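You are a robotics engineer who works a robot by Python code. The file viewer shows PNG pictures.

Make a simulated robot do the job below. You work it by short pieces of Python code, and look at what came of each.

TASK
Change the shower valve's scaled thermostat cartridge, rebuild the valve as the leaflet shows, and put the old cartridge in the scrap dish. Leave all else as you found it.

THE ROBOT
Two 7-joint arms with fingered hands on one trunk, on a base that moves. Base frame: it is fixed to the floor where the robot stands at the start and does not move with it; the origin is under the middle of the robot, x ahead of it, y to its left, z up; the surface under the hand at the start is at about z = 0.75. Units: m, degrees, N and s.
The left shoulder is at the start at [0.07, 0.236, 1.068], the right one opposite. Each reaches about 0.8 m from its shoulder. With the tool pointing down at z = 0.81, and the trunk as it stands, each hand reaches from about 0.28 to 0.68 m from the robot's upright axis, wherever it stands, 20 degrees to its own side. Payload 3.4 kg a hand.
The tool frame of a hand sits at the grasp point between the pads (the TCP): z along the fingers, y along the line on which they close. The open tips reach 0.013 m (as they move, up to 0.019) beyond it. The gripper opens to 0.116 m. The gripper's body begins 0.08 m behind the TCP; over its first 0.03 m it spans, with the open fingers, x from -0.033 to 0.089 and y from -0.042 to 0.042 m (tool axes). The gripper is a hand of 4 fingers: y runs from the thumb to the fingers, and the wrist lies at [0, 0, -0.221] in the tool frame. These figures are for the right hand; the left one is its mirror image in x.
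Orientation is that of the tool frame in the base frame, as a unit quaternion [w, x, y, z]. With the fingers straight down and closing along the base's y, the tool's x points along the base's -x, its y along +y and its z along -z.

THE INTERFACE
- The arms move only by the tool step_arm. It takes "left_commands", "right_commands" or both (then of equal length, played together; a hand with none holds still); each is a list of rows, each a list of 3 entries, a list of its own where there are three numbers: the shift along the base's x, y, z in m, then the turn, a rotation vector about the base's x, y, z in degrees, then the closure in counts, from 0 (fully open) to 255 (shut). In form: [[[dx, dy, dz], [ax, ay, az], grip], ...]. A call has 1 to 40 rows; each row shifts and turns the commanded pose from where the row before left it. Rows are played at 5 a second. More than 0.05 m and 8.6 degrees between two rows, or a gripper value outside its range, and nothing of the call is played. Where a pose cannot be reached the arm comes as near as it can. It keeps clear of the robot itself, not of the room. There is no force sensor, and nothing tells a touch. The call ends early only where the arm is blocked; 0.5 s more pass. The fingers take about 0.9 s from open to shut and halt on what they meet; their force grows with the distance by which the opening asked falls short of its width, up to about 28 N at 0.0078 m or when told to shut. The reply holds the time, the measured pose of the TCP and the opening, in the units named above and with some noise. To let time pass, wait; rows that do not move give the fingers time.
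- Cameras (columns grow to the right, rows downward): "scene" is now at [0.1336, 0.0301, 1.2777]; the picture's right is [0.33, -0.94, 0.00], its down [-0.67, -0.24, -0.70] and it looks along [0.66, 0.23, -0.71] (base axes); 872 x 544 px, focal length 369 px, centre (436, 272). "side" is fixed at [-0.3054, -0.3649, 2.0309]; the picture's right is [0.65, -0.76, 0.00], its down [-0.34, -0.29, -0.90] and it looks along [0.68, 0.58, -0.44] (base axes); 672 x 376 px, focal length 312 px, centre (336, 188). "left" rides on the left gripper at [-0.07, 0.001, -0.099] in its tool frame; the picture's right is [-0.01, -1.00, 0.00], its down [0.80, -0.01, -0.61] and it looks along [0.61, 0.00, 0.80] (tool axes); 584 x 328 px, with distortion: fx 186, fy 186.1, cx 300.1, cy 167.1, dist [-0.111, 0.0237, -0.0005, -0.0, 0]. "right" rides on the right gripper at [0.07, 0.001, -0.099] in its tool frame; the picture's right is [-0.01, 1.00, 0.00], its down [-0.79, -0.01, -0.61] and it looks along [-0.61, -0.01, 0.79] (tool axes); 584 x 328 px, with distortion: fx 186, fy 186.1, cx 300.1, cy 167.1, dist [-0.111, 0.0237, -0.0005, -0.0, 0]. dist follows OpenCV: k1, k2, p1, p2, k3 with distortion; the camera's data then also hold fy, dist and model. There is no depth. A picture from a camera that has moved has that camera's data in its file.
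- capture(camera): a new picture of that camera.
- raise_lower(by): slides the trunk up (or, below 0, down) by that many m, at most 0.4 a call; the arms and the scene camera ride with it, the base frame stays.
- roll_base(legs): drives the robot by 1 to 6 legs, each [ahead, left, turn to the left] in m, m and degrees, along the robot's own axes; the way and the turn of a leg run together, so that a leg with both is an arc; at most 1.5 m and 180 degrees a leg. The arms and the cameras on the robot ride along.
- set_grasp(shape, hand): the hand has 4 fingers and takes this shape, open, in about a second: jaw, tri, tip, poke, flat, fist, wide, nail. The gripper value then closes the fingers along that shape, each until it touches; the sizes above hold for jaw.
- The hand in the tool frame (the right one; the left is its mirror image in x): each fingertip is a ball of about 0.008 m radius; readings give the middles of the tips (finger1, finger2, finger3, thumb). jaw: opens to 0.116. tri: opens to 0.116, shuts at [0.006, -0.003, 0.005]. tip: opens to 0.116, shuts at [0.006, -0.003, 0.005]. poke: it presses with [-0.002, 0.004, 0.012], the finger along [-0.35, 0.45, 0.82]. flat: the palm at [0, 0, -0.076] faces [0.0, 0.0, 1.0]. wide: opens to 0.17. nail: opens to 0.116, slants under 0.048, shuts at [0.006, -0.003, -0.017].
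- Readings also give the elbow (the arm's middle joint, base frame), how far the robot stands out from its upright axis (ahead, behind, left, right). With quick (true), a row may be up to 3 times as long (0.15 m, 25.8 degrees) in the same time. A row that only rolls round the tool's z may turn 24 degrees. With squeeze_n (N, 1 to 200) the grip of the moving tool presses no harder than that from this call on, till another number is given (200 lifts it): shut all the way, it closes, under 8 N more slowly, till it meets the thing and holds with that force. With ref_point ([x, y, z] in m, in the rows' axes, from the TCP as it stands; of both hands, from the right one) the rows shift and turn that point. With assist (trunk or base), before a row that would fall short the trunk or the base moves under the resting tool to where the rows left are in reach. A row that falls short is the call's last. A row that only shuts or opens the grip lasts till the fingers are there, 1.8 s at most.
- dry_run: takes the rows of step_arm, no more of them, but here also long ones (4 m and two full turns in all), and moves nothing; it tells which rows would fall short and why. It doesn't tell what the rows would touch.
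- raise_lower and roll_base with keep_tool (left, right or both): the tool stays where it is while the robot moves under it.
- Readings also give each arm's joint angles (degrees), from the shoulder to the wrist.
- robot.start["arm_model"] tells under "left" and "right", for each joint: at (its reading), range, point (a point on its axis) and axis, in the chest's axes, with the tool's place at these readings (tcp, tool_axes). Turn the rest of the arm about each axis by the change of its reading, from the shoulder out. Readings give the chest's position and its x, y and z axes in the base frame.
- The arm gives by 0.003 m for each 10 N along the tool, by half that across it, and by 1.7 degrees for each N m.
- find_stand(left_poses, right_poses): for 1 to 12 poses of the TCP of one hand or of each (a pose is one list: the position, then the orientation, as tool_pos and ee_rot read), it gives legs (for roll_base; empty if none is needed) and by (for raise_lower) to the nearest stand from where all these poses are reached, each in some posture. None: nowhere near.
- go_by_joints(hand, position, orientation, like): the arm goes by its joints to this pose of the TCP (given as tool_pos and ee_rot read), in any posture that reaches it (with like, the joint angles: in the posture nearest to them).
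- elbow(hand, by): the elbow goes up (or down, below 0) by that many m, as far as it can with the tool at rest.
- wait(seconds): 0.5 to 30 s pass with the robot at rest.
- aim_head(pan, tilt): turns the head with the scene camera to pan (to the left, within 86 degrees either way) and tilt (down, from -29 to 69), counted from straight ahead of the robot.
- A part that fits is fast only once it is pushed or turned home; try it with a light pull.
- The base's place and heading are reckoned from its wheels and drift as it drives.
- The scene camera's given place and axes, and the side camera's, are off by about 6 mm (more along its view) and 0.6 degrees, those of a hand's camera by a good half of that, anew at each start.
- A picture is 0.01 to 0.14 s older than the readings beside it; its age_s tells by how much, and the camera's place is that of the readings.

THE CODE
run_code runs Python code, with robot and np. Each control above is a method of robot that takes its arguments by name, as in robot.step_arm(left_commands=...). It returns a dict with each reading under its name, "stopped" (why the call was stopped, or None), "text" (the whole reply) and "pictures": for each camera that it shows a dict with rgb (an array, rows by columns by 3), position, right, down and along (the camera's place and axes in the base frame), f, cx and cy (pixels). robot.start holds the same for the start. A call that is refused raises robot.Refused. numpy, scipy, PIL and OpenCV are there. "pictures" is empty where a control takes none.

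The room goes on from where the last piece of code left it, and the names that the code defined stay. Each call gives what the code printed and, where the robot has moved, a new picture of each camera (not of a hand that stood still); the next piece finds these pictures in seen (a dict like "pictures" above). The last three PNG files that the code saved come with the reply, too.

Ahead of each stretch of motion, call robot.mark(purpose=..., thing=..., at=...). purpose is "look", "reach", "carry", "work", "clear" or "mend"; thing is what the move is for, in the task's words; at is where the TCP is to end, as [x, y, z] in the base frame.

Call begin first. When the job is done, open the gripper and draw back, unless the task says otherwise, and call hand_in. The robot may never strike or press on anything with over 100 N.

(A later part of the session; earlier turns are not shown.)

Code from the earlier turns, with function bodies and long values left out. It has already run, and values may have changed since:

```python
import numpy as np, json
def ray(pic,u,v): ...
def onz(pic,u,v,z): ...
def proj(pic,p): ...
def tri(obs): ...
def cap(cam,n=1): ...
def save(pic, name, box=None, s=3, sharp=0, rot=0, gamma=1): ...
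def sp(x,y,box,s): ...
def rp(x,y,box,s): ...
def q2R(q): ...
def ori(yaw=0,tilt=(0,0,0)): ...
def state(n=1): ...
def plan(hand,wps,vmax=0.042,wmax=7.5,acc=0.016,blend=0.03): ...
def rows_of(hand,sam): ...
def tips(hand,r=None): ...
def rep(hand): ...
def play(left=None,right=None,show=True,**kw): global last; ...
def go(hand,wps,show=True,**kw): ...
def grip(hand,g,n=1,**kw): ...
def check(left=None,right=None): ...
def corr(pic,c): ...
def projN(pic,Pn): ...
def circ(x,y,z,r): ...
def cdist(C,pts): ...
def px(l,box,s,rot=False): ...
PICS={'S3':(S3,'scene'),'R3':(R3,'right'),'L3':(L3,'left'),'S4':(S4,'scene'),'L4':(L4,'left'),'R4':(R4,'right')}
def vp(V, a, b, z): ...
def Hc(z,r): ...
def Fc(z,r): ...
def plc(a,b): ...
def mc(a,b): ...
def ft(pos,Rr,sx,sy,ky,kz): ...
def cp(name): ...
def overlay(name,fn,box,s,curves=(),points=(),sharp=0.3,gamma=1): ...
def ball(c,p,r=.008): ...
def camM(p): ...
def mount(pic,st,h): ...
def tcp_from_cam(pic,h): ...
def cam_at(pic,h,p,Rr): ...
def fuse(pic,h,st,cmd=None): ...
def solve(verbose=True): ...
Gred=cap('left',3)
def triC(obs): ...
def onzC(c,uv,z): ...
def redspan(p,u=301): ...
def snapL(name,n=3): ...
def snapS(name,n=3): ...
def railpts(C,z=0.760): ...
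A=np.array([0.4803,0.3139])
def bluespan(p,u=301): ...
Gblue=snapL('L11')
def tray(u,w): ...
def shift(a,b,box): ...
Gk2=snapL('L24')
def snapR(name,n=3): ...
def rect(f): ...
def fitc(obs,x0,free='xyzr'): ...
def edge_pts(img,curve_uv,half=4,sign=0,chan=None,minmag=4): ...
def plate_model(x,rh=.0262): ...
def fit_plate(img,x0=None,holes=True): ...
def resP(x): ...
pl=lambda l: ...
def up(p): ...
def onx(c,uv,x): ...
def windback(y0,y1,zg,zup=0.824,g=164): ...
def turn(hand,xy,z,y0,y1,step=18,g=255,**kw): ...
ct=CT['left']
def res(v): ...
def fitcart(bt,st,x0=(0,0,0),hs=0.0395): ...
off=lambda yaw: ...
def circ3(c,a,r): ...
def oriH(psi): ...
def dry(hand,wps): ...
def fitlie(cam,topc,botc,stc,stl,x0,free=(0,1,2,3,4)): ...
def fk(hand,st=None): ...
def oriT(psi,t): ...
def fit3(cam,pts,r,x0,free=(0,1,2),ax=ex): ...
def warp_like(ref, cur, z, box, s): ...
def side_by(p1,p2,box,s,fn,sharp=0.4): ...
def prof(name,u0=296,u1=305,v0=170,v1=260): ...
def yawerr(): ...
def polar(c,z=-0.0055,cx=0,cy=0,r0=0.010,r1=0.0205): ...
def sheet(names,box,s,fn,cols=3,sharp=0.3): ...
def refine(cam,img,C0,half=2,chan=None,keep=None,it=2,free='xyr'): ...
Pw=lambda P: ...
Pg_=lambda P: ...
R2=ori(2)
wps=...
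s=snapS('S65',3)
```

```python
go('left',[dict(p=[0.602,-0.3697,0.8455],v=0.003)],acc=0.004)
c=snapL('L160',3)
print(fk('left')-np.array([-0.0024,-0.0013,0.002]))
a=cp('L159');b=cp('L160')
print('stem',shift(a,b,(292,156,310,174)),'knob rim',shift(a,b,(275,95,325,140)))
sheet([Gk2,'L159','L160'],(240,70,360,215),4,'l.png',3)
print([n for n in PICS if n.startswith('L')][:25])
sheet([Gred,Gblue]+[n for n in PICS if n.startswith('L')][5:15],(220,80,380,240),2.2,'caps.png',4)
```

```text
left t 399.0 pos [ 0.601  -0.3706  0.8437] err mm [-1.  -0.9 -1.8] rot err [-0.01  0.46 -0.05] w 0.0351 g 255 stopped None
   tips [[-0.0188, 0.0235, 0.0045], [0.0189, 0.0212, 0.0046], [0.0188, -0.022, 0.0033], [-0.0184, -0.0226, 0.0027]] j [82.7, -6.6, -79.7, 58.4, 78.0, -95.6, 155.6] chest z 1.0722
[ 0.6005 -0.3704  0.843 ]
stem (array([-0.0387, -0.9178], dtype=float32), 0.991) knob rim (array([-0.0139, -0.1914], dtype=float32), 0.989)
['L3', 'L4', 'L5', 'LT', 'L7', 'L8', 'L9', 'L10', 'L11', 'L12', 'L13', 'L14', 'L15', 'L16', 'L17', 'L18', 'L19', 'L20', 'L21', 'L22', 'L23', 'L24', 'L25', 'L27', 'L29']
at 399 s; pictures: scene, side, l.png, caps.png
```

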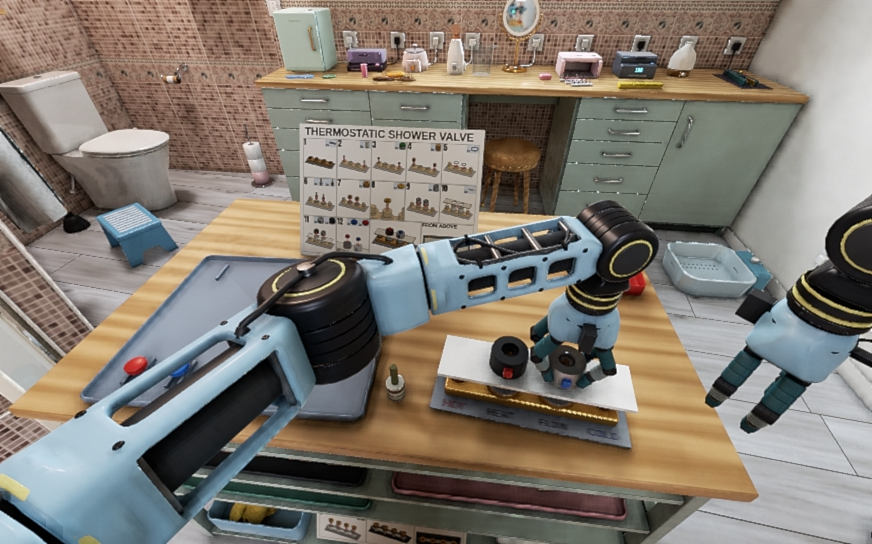

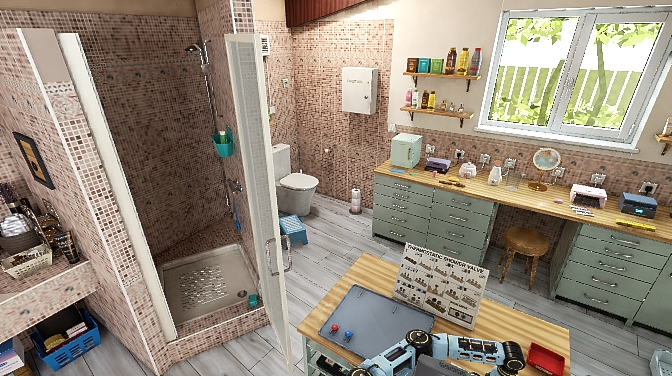

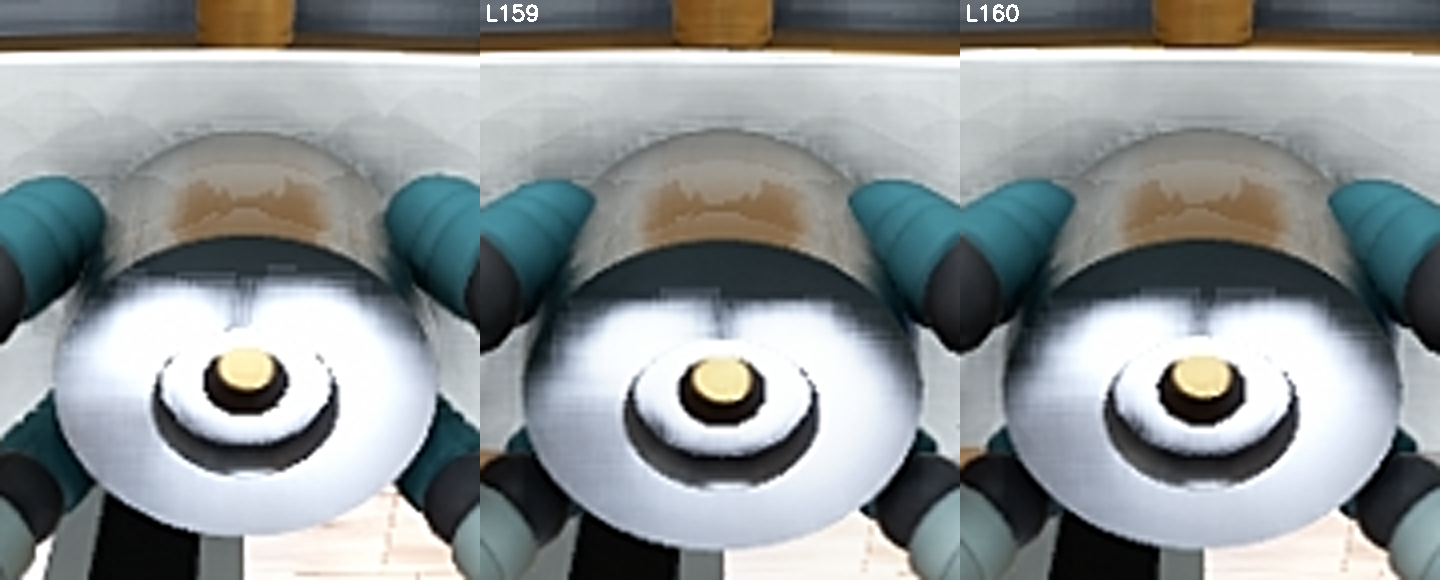

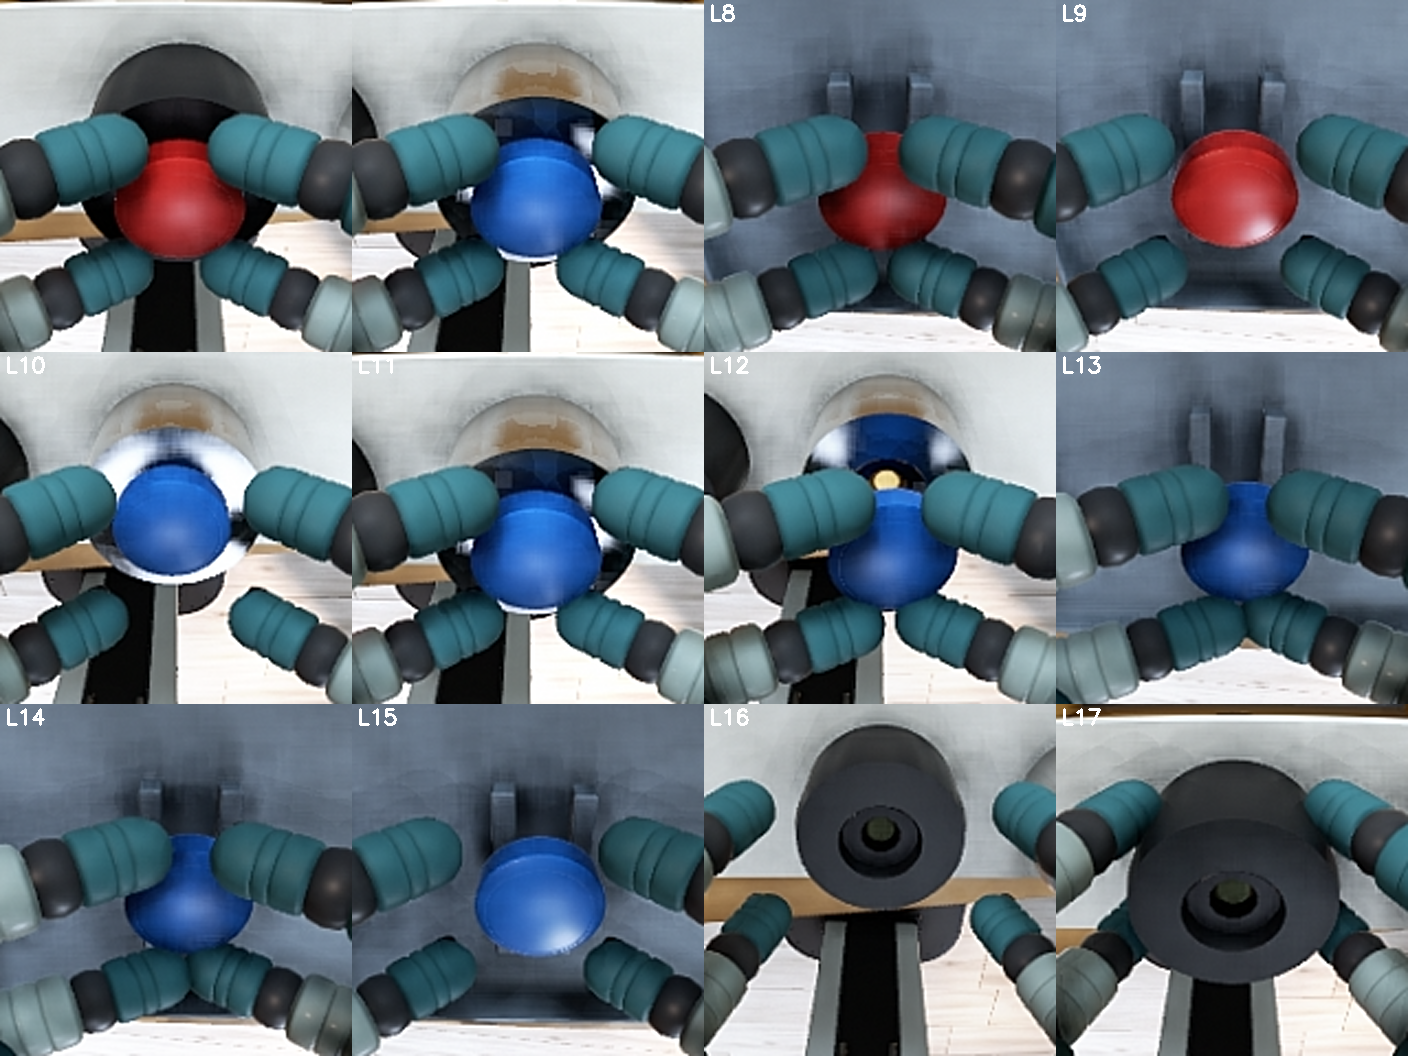

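```python
robot.mark(purpose='clear',thing='chrome FLOW knob',at=[0.602,-0.3697,0.90])
grip('left',140,show=False)
robot.mark(purpose='reach',thing='red cap',at=[0.482,0.315,0.78])
RT=ori(11.3)
wps=[dict(p=[0.602,-0.3697,0.905],v=0.025,b=0.018),dict(p=[0.57,-0.16,0.905],b=0.05),dict(p=[0.482,0.315,0.85],R=RT,g=180,b=0.035),dict(p=[0.482,0.315,0.802],v=0.025)]
go('left',wps,vmax=0.046,acc=0.016)
c=snapL('L161',3);s=snapS('S66',3)
overlay('L161','l.png',(240,70,360,190),8,curves=[circ(A[0],A[1],0.778,0.016),circ(A[0],A[1],0.770,0.016)])
save(s,'s.png',(420,310,650,450),5,sharp=0.4)
```

```text
left t 405.8 pos [0.4787 0.3154 0.8009] err mm [-3.3  0.4 -1.1] rot err [ 0.09  0.24 -0.16] w 0.034 g 180 stopped None
   tips [[-0.0197, 0.0247, 0.0047], [0.0194, 0.026, 0.0053], [0.0196, -0.0253, 0.0049], [-0.0194, -0.0263, 0.0049]] j [62.5, 91.8, -72.2, 79.7, 92.5, -80.7, 88.9] chest z 1.0734
at 406 s; pictures: scene, left, side, l.png, s.png
```

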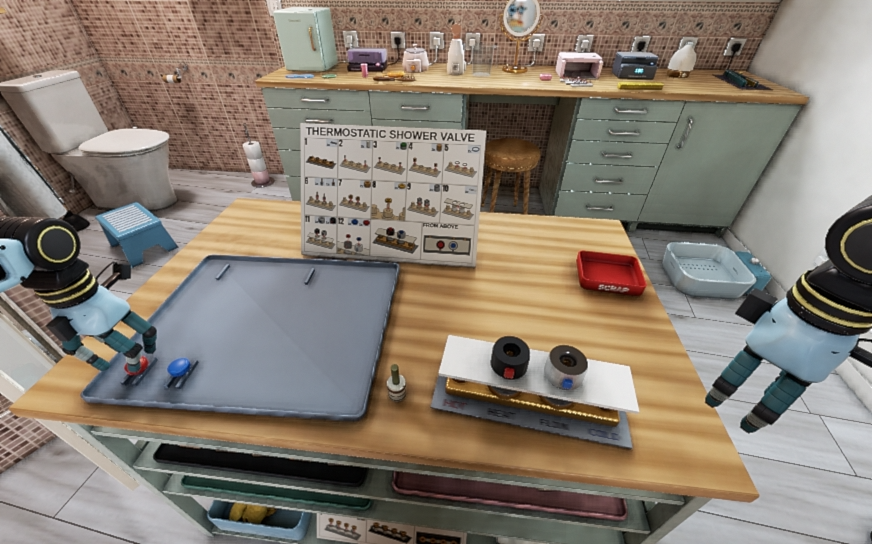

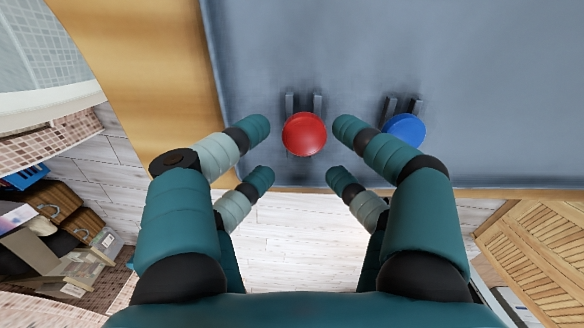

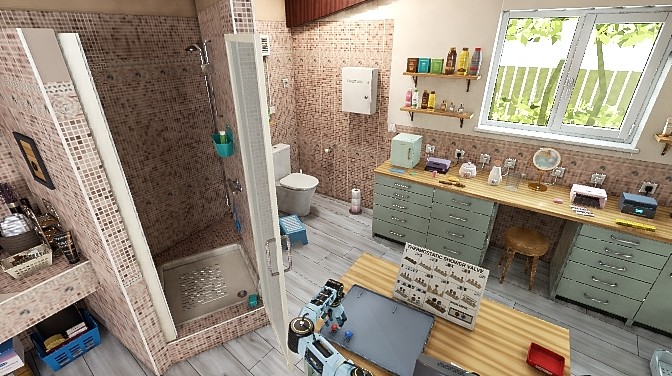

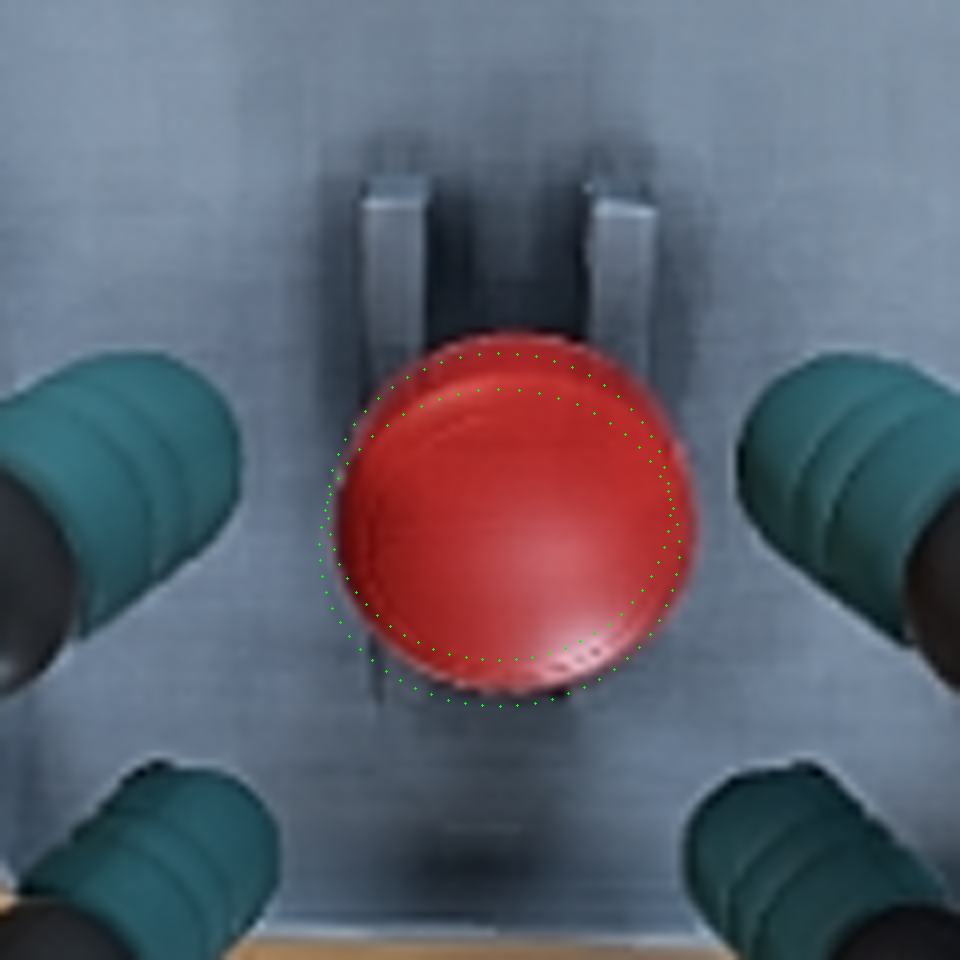

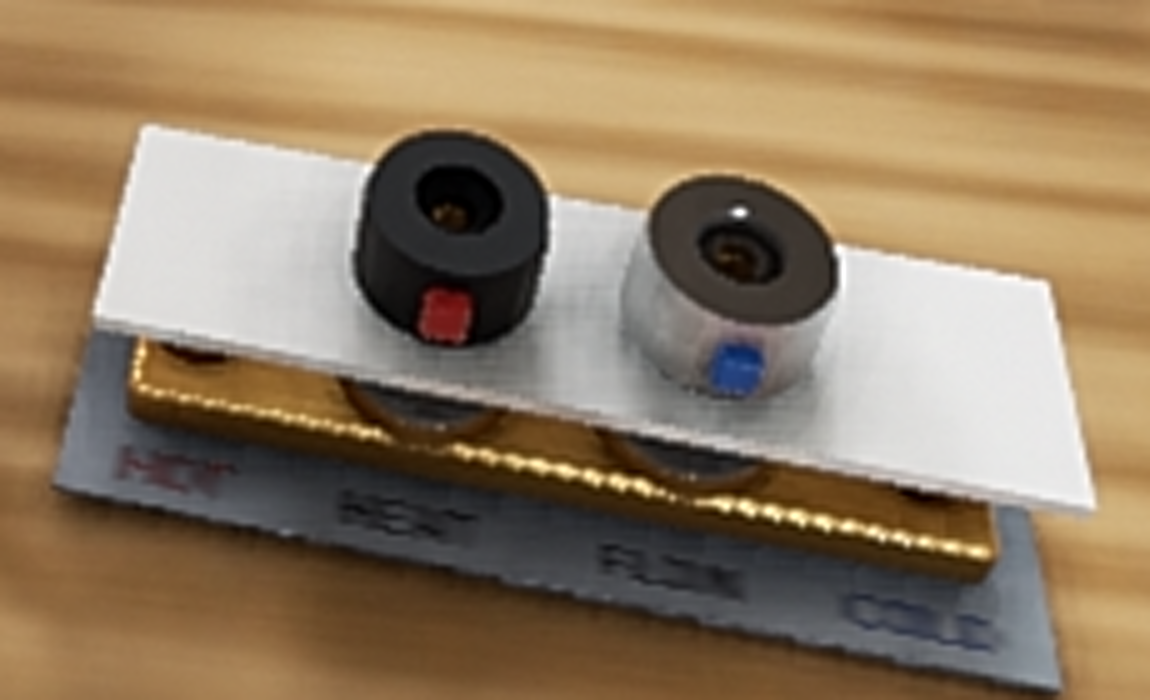

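```python
def up(pts,box,s): return np.array(pts,float)/s+np.array(box[:2])+(0.5/s-0.5)
c=cp('L161');cc=dict(ct);cc['rgb']=c['rgb']
# lower silhouette = top rim's rear half ; upper silhouette = bottom rim's front half
rear=up([(336,530),(352,598),(400,658),(505,692),(610,668),(675,600),(697,530)],(240,70),8)
front=up([(515,333),(440,350),(590,349),(385,390),(640,385)],(240,70),8)
for zz in (0.021,0.023,0.025):
    print(zz,fitc([(cc,rear)],[0,0,zz,0.016],'xyr'),fitc([(cc,front)],[0,0,zz+0.008,0.016],'xy'))
# triangulate with the release picture L9
save(cp('L9'),'l9.png',(260,110,350,210),10,sharp=0.3)
print(fitc([(c,rear)],[0.48,0.313,0.778,0.016],'xyr'))
print(fk('left')-np.array([-0.0024,-0.0013,0.002]))
```

```text
0.021 (array([-0.0031, -0.0024,  0.021 ,  0.0156]), 0.17) (array([-0.0029, -0.0024,  0.029 ,  0.016 ]), 0.21)
0.023 (array([-0.0021, -0.0024,  0.023 ,  0.0158]), 0.17) (array([-0.0022, -0.0024,  0.031 ,  0.016 ]), 0.16)
0.025 (array([-0.001 , -0.0025,  0.025 ,  0.0161]), 0.17) (array([-0.0014, -0.0025,  0.033 ,  0.016 ]), 0.11)
(array([0.482 , 0.3128, 0.778 , 0.0159]), 0.17)
[0.4801 0.3146 0.8016]
at 406 s; pictures: l9.png
```

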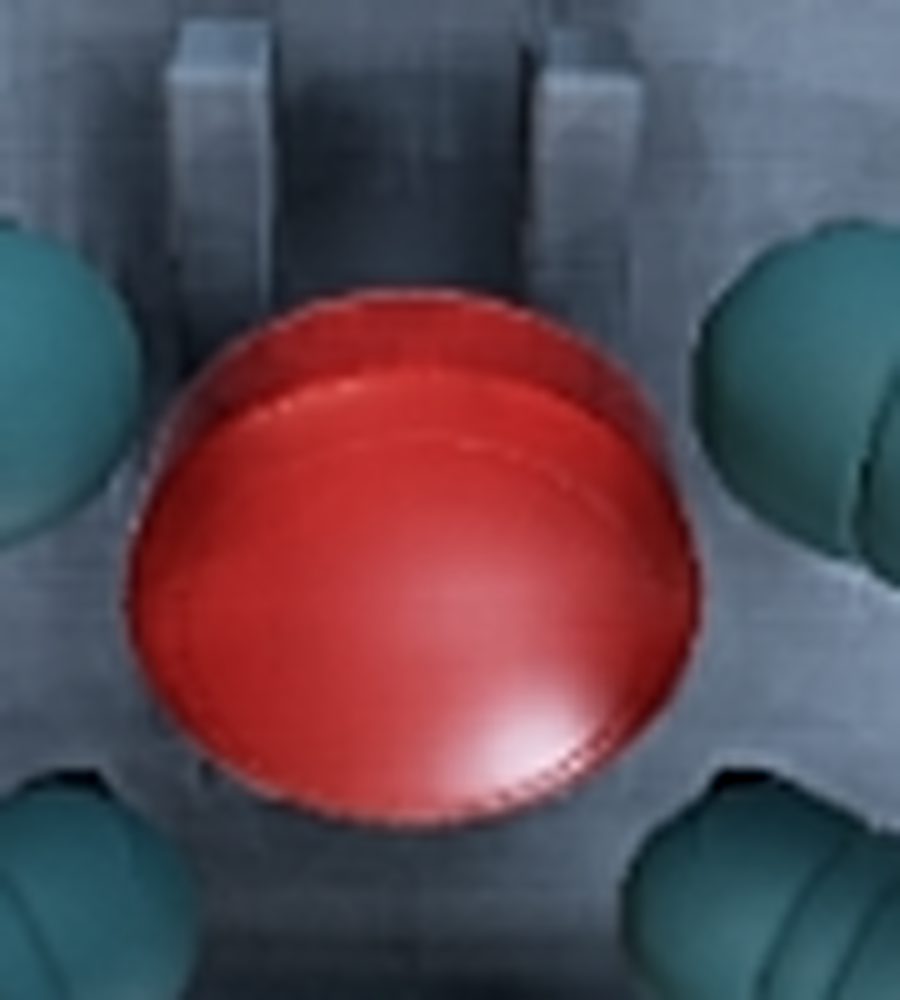

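```python
go('left',[dict(p=[0.484,0.313,0.7788],g=190,v=0.010)],acc=0.008)
c0=snapL('L162',3)
grip('left',255,squeeze_n=9)
c=snapL('L163',3)
sheet(['L162','L163'],(240,80,360,215),6,'l.png',2)
```

```text
left t 407.2 pos [0.4826 0.3108 0.779 ] err mm [-1.4 -2.2  0.2] rot err [ 0.08  0.35 -0.16] w 0.0297 g 190 stopped None
   tips [[-0.0193, 0.023, 0.005], [0.0196, 0.0226, 0.0049], [0.0187, -0.0229, 0.0049], [-0.0193, -0.023, 0.0046]] j [60.5, 90.3, -73.6, 79.0, 92.6, -77.3, 89.6] chest z 1.0734
left t 408.7 pos [0.4825 0.3107 0.7789] err mm [-1.5 -2.3  0.1] rot err [ 0.09  0.24 -0.16] w 0.008 g 255 stopped None
   tips [[-0.0187, 0.0025, 0.0016], [0.0193, 0.0082, 0.0027], [0.0187, -0.005, 0.0016], [-0.02, -0.0103, 0.003]] j [60.5, 90.3, -73.6, 79.0, 92.6, -77.3, 89.6] chest z 1.0734
at 409 s; pictures: scene, left, side, l.png
```

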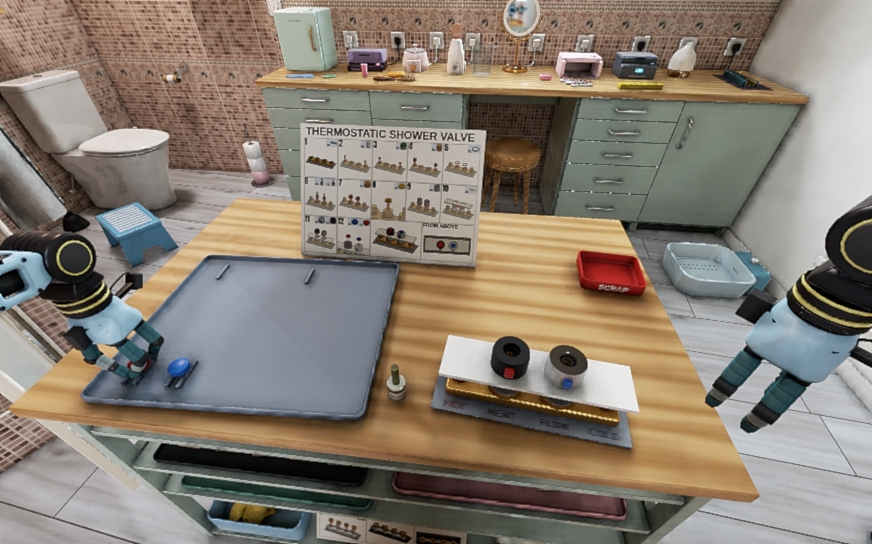

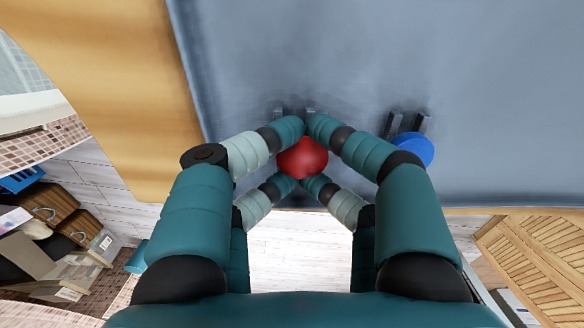

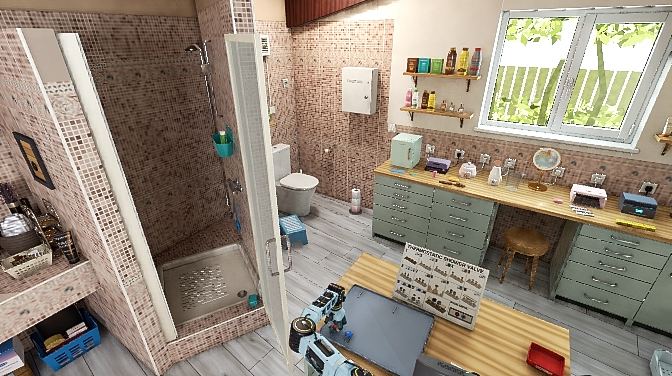

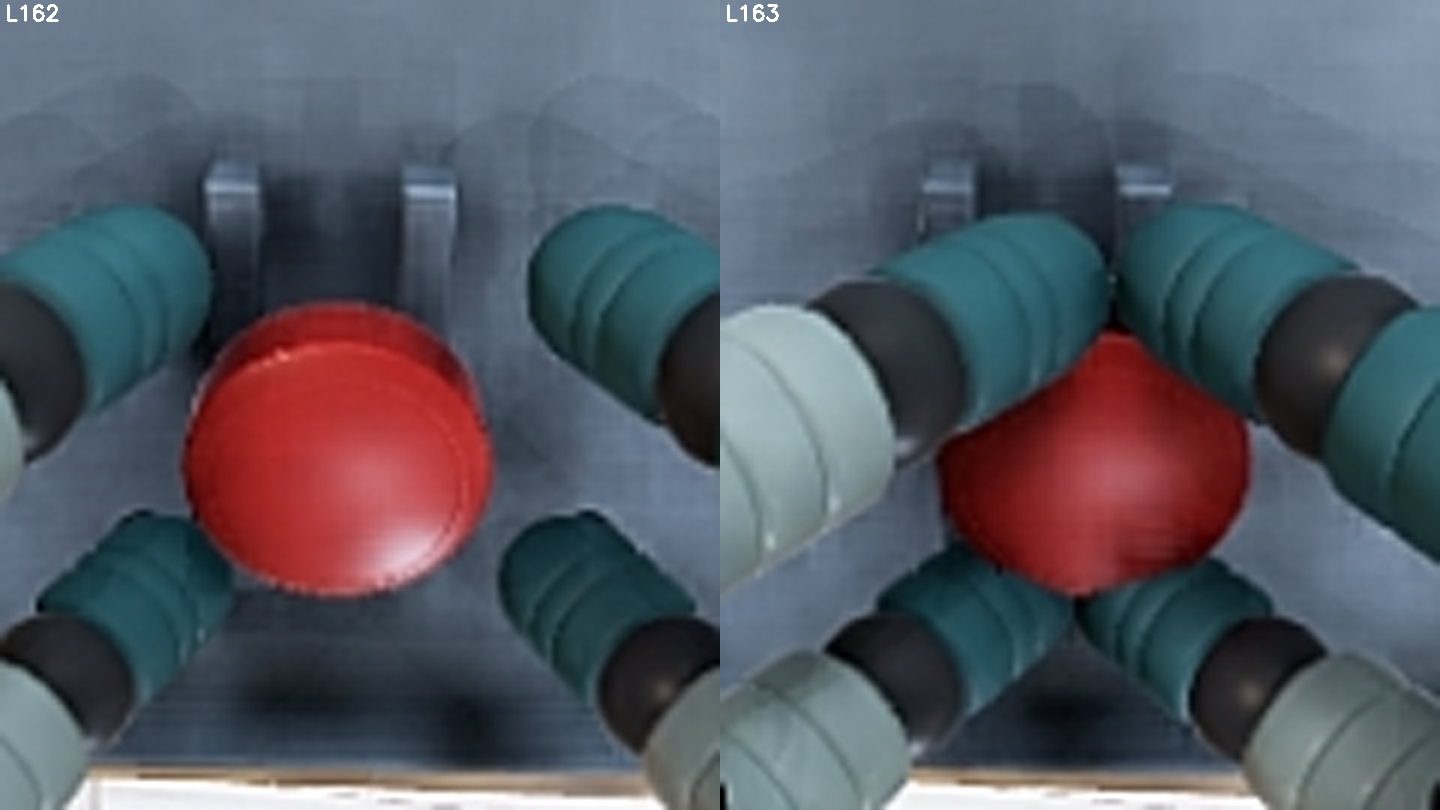

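```python
robot.mark(purpose='carry',thing='red cap',at=[0.600,-0.288,0.874])
go('left',[dict(p=[0.484,0.313,0.795],v=0.006)],acc=0.004)
c=snapL('L164',3);s=snapS('S67',3)
sheet(['L163','L164'],(240,80,360,215),6,'l.png',2)
save(s,'s.png',(90,320,190,400),9,sharp=0.4)
```

```text
left t 409.9 pos [0.4838 0.3115 0.7949] err mm [-0.2 -1.5 -0.1] rot err [ 0.09  0.24 -0.16] w 0.0075 g 255 stopped None
   tips [[-0.0187, 0.0025, 0.0016], [0.0193, 0.0082, 0.0027], [0.0187, -0.005, 0.0016], [-0.02, -0.0103, 0.003]] j [61.6, 90.8, -72.1, 79.3, 92.2, -79.8, 89.4] chest z 1.0734
at 410 s; pictures: scene, left, side, l.png, s.png
```

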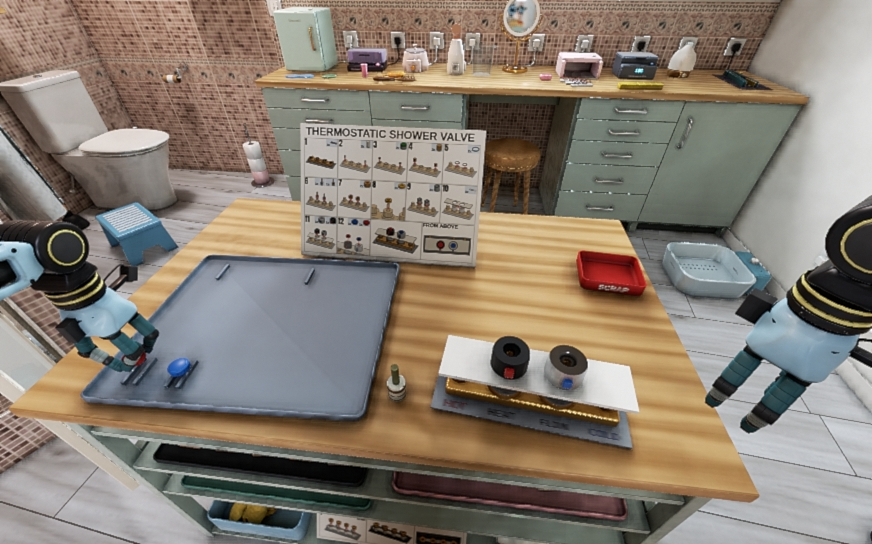

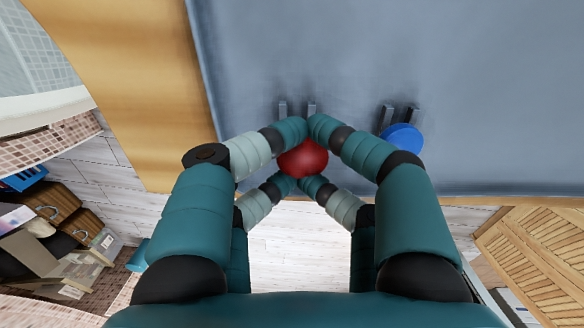

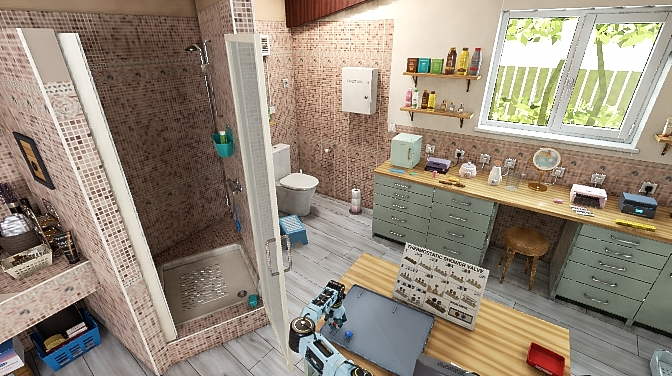

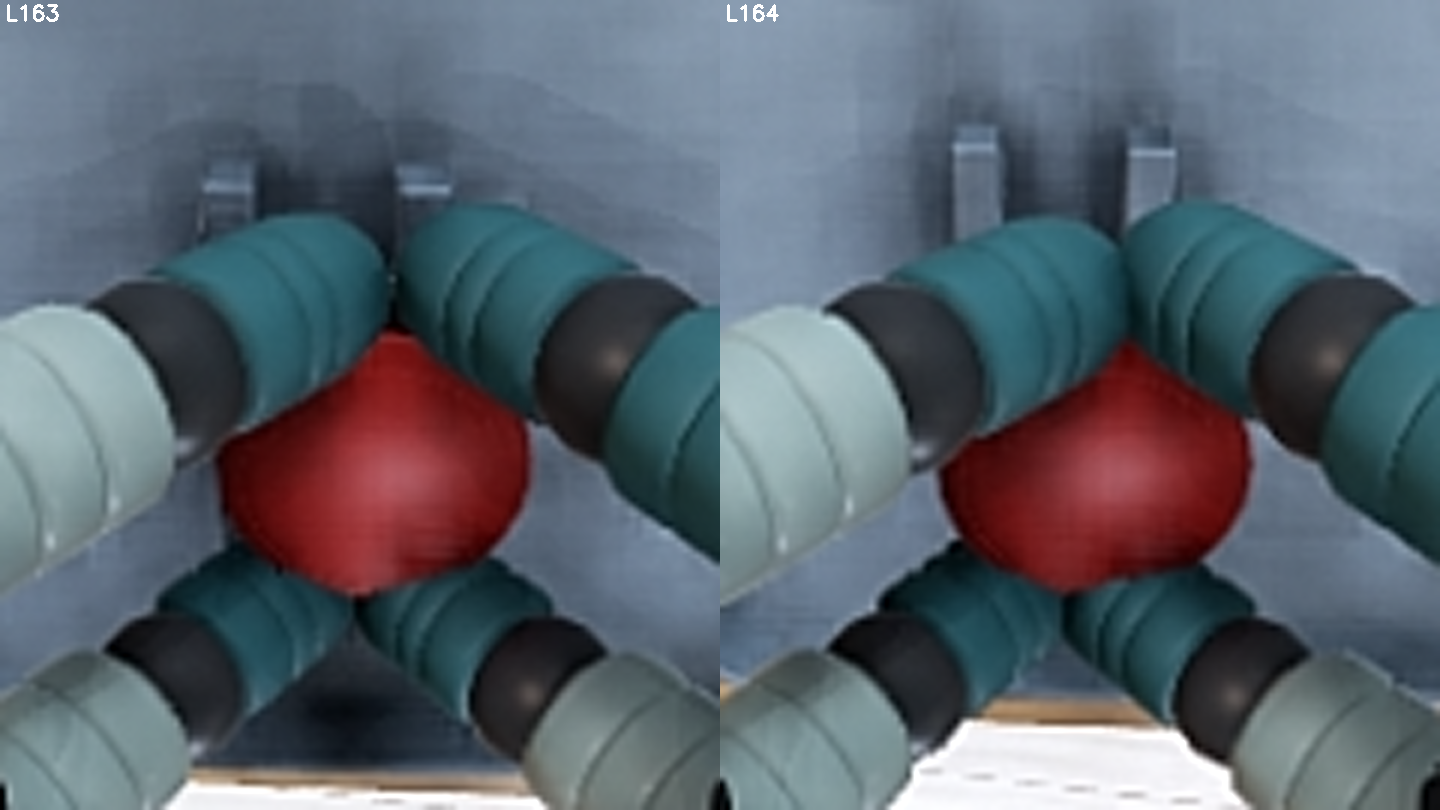

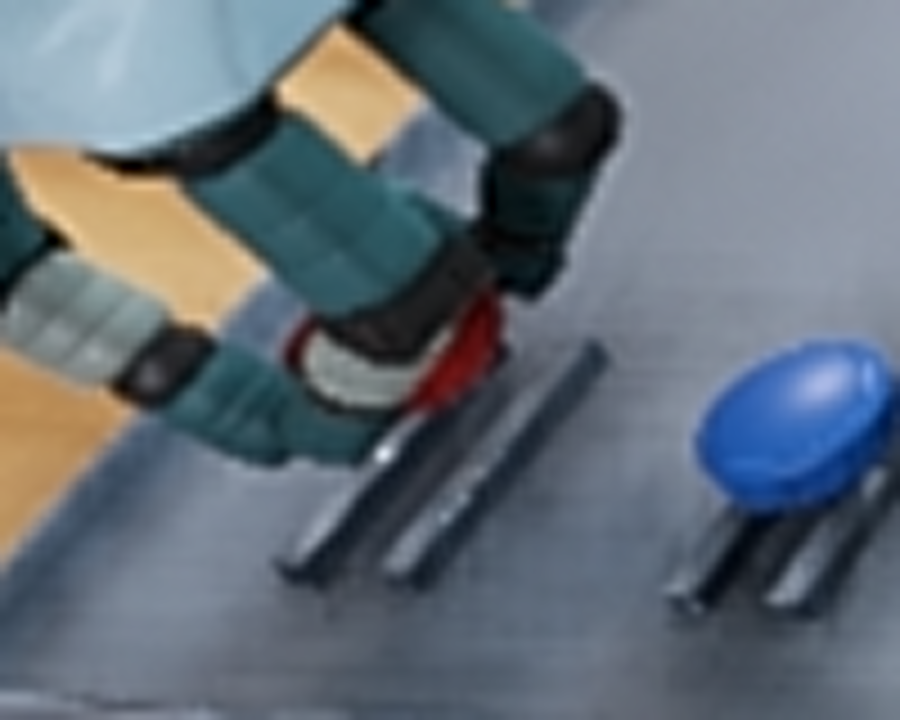

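```python
wps=[dict(p=[0.484,0.313,0.815],v=0.012,b=0.012),dict(p=[0.555,0.0,0.862],R=ori(6),b=0.05),dict(p=[0.600,-0.288,0.902],R=R2,b=0.015),dict(p=[0.600,-0.288,0.884],v=0.008)]
go('left',wps,vmax=0.032,acc=0.005)
c=snapL('L165',3);s=snapS('S68',3)
sheet(['L164','L165'],(240,70,360,205),6,'l.png',2)
save(s,'s.png',(460,300,570,390),9,sharp=0.4)
print(fk('left')-np.array([-0.0024,-0.0013,0.002]))
```

```text
left t 416.8 pos [ 0.5999 -0.2901  0.8838] err mm [-0.1 -2.1 -0.2] rot err [-0.    0.23 -0.05] w 0.0072 g 255 stopped None
   tips [[-0.0187, 0.0025, 0.0016], [0.0193, 0.0082, 0.0027], [0.0188, -0.004, 0.0022], [-0.02, -0.0103, 0.003]] j [83.2, 9.8, -73.9, 76.7, 79.9, -102.9, 156.8] chest z 1.0688
[ 0.599  -0.2894  0.8832]
at 417 s; pictures: scene, left, side, l.png, s.png
```

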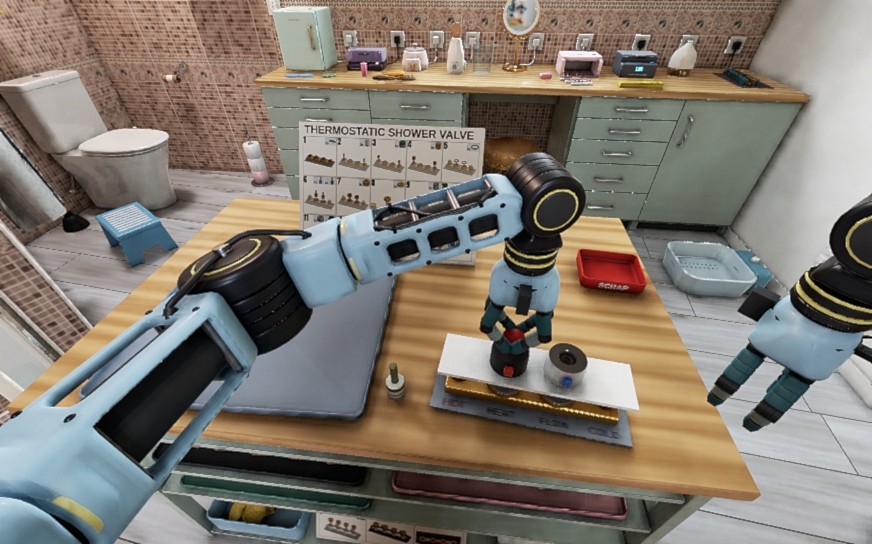

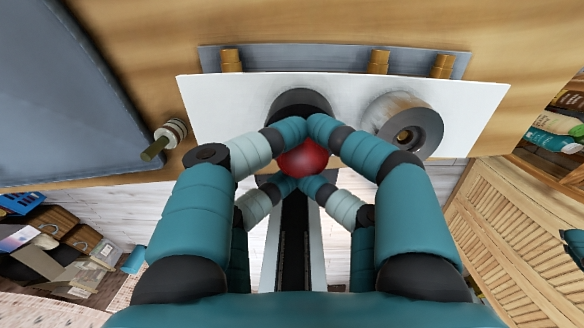

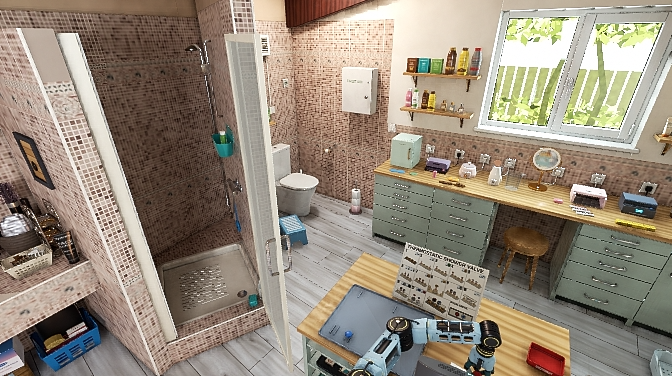

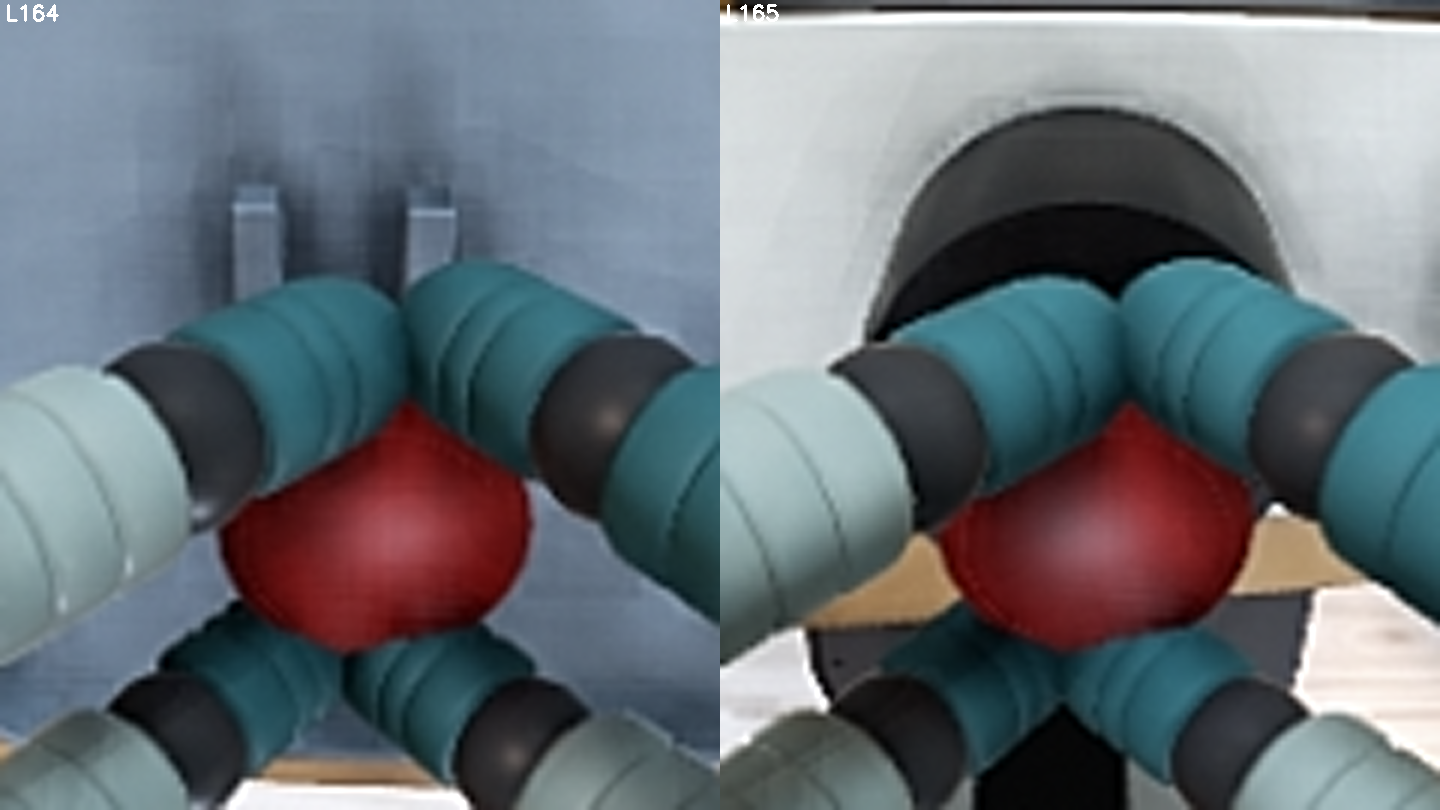

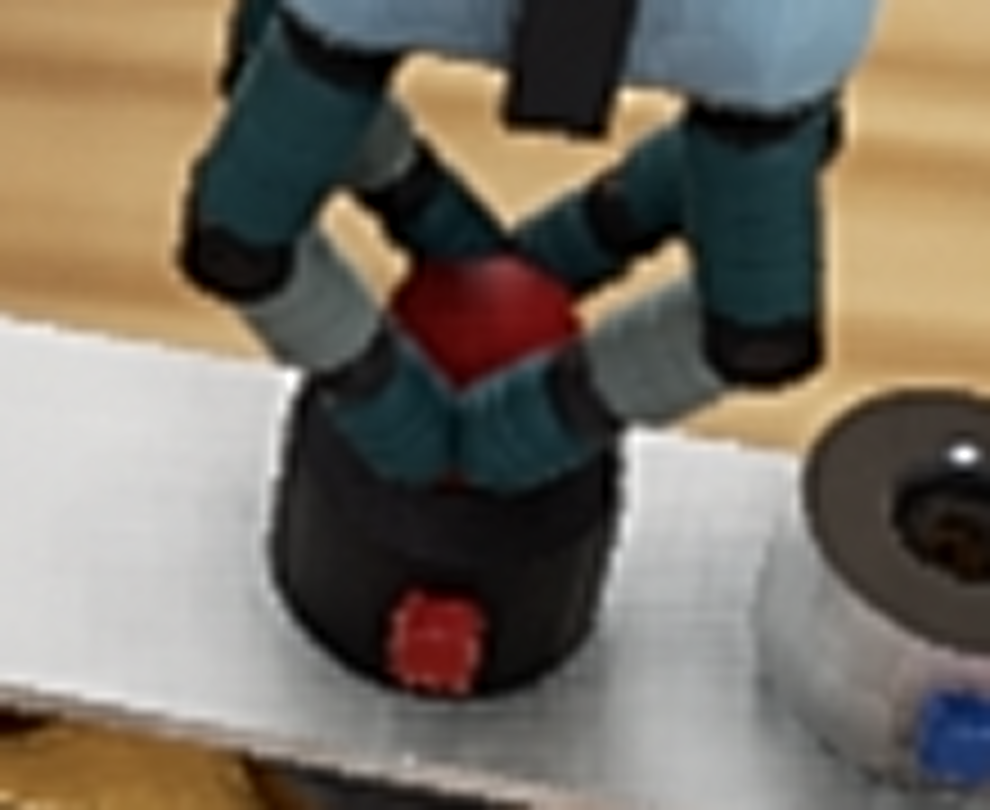

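```python
c=cp('L165');cc=dict(ct);cc['rgb']=c['rgb']
o=np.array([720,0])
capr=up(np.array([(940,535),(952,585),(1000,630),(1068,652),(1180,628),(1232,590),(1253,520)])-o,(240,70),6)
ktop=up(np.array([(1085,203),(1000,217),(930,258),(885,315),(1170,218),(1240,262)])-o,(240,70),6)
kbot=up(np.array([(1085,106),(1000,124),(930,185),(1170,126),(1240,190)])-o,(240,70),6)
print('cap',fitc([(cc,capr)],[0,0,0.001,0.016],'xyz'),fitc([(cc,capr)],[0,0,0.001,0.016],'xy'))
print('ktop',fitc([(cc,ktop)],[0,0,0.0235,0.0265],'xy'),'kbot',fitc([(cc,kbot)],[0,0,0.0555,0.0265],'xy'))
c2=cp('L162');cc2=dict(ct);cc2['rgb']=c2['rgb']
r2=up([(183,470),(200,525),(260,580),(335,597),(420,580),(475,530),(493,465)],(240,80),6)
print('cap on rails',fitc([(cc2,r2)],[0,0,0.001,0.016],'xyz'))
overlay(cc,'l.png',(240,70,360,205),7,curves=[circ(*fitc([(cc,capr)],[0,0,0.001,0.016],'xy')[0]),circ(*fitc([(cc,ktop)],[0,0,0.0235,0.0265],'xy')[0])])
```

```text
cap (array([-0.0003, -0.0008, -0.0004,  0.016 ]), 0.37) (array([ 0.0011, -0.0009,  0.001 ,  0.016 ]), 0.45)
ktop (array([0.0003, 0.0002, 0.0235, 0.0265]), 0.18) kbot (array([-0.0017,  0.0003,  0.0555,  0.0265]), 0.24)
cap on rails (array([0.0015, 0.0029, 0.0009, 0.016 ]), 0.1)
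at 417 s; pictures: l.png
```

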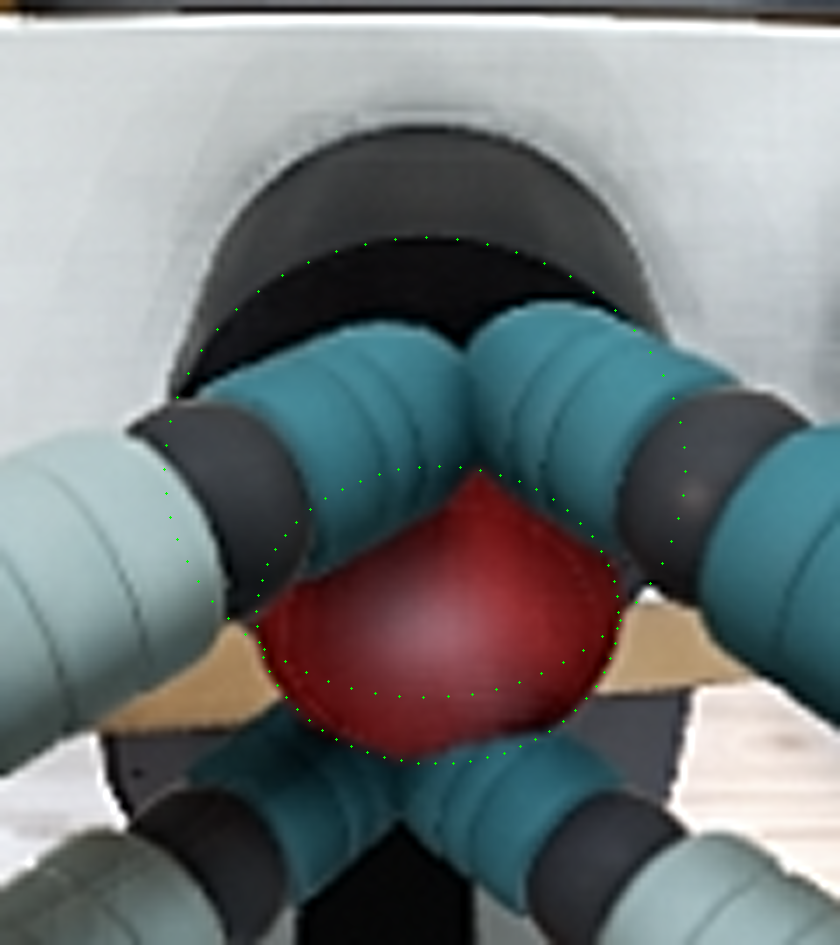

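```python
robot.mark(purpose='work',thing='red cap',at=[0.6002,-0.2869,0.868])
go('left',[dict(p=[0.6002,-0.2869,0.881],v=0.003,b=0.001),dict(p=[0.6002,-0.2869,0.8712],v=0.003)],acc=0.003)
c=snapL('L166',3);s=snapS('S69',3)
sheet(['L165','L166'],(240,70,360,205),6,'l.png',2)
save(s,'s.png',(460,300,570,390),9,sharp=0.4)
print(fk('left')-np.array([-0.0024,-0.0013,0.002]))
```

```text
left t 418.0 pos [ 0.5992 -0.2896  0.8732] err mm [-1.  -2.7  2. ] rot err [-0.    0.23 -0.05] w 0.0073 g 255 stopped None
   tips [[-0.0187, 0.0025, 0.0016], [0.0193, 0.0082, 0.0027], [0.0188, -0.004, 0.0022], [-0.02, -0.0103, 0.003]] j [82.0, 10.4, -74.4, 77.5, 79.1, -101.9, 156.9] chest z 1.0688
[ 0.5984 -0.288   0.8723]
at 418 s; pictures: scene, left, side, l.png, s.png
```

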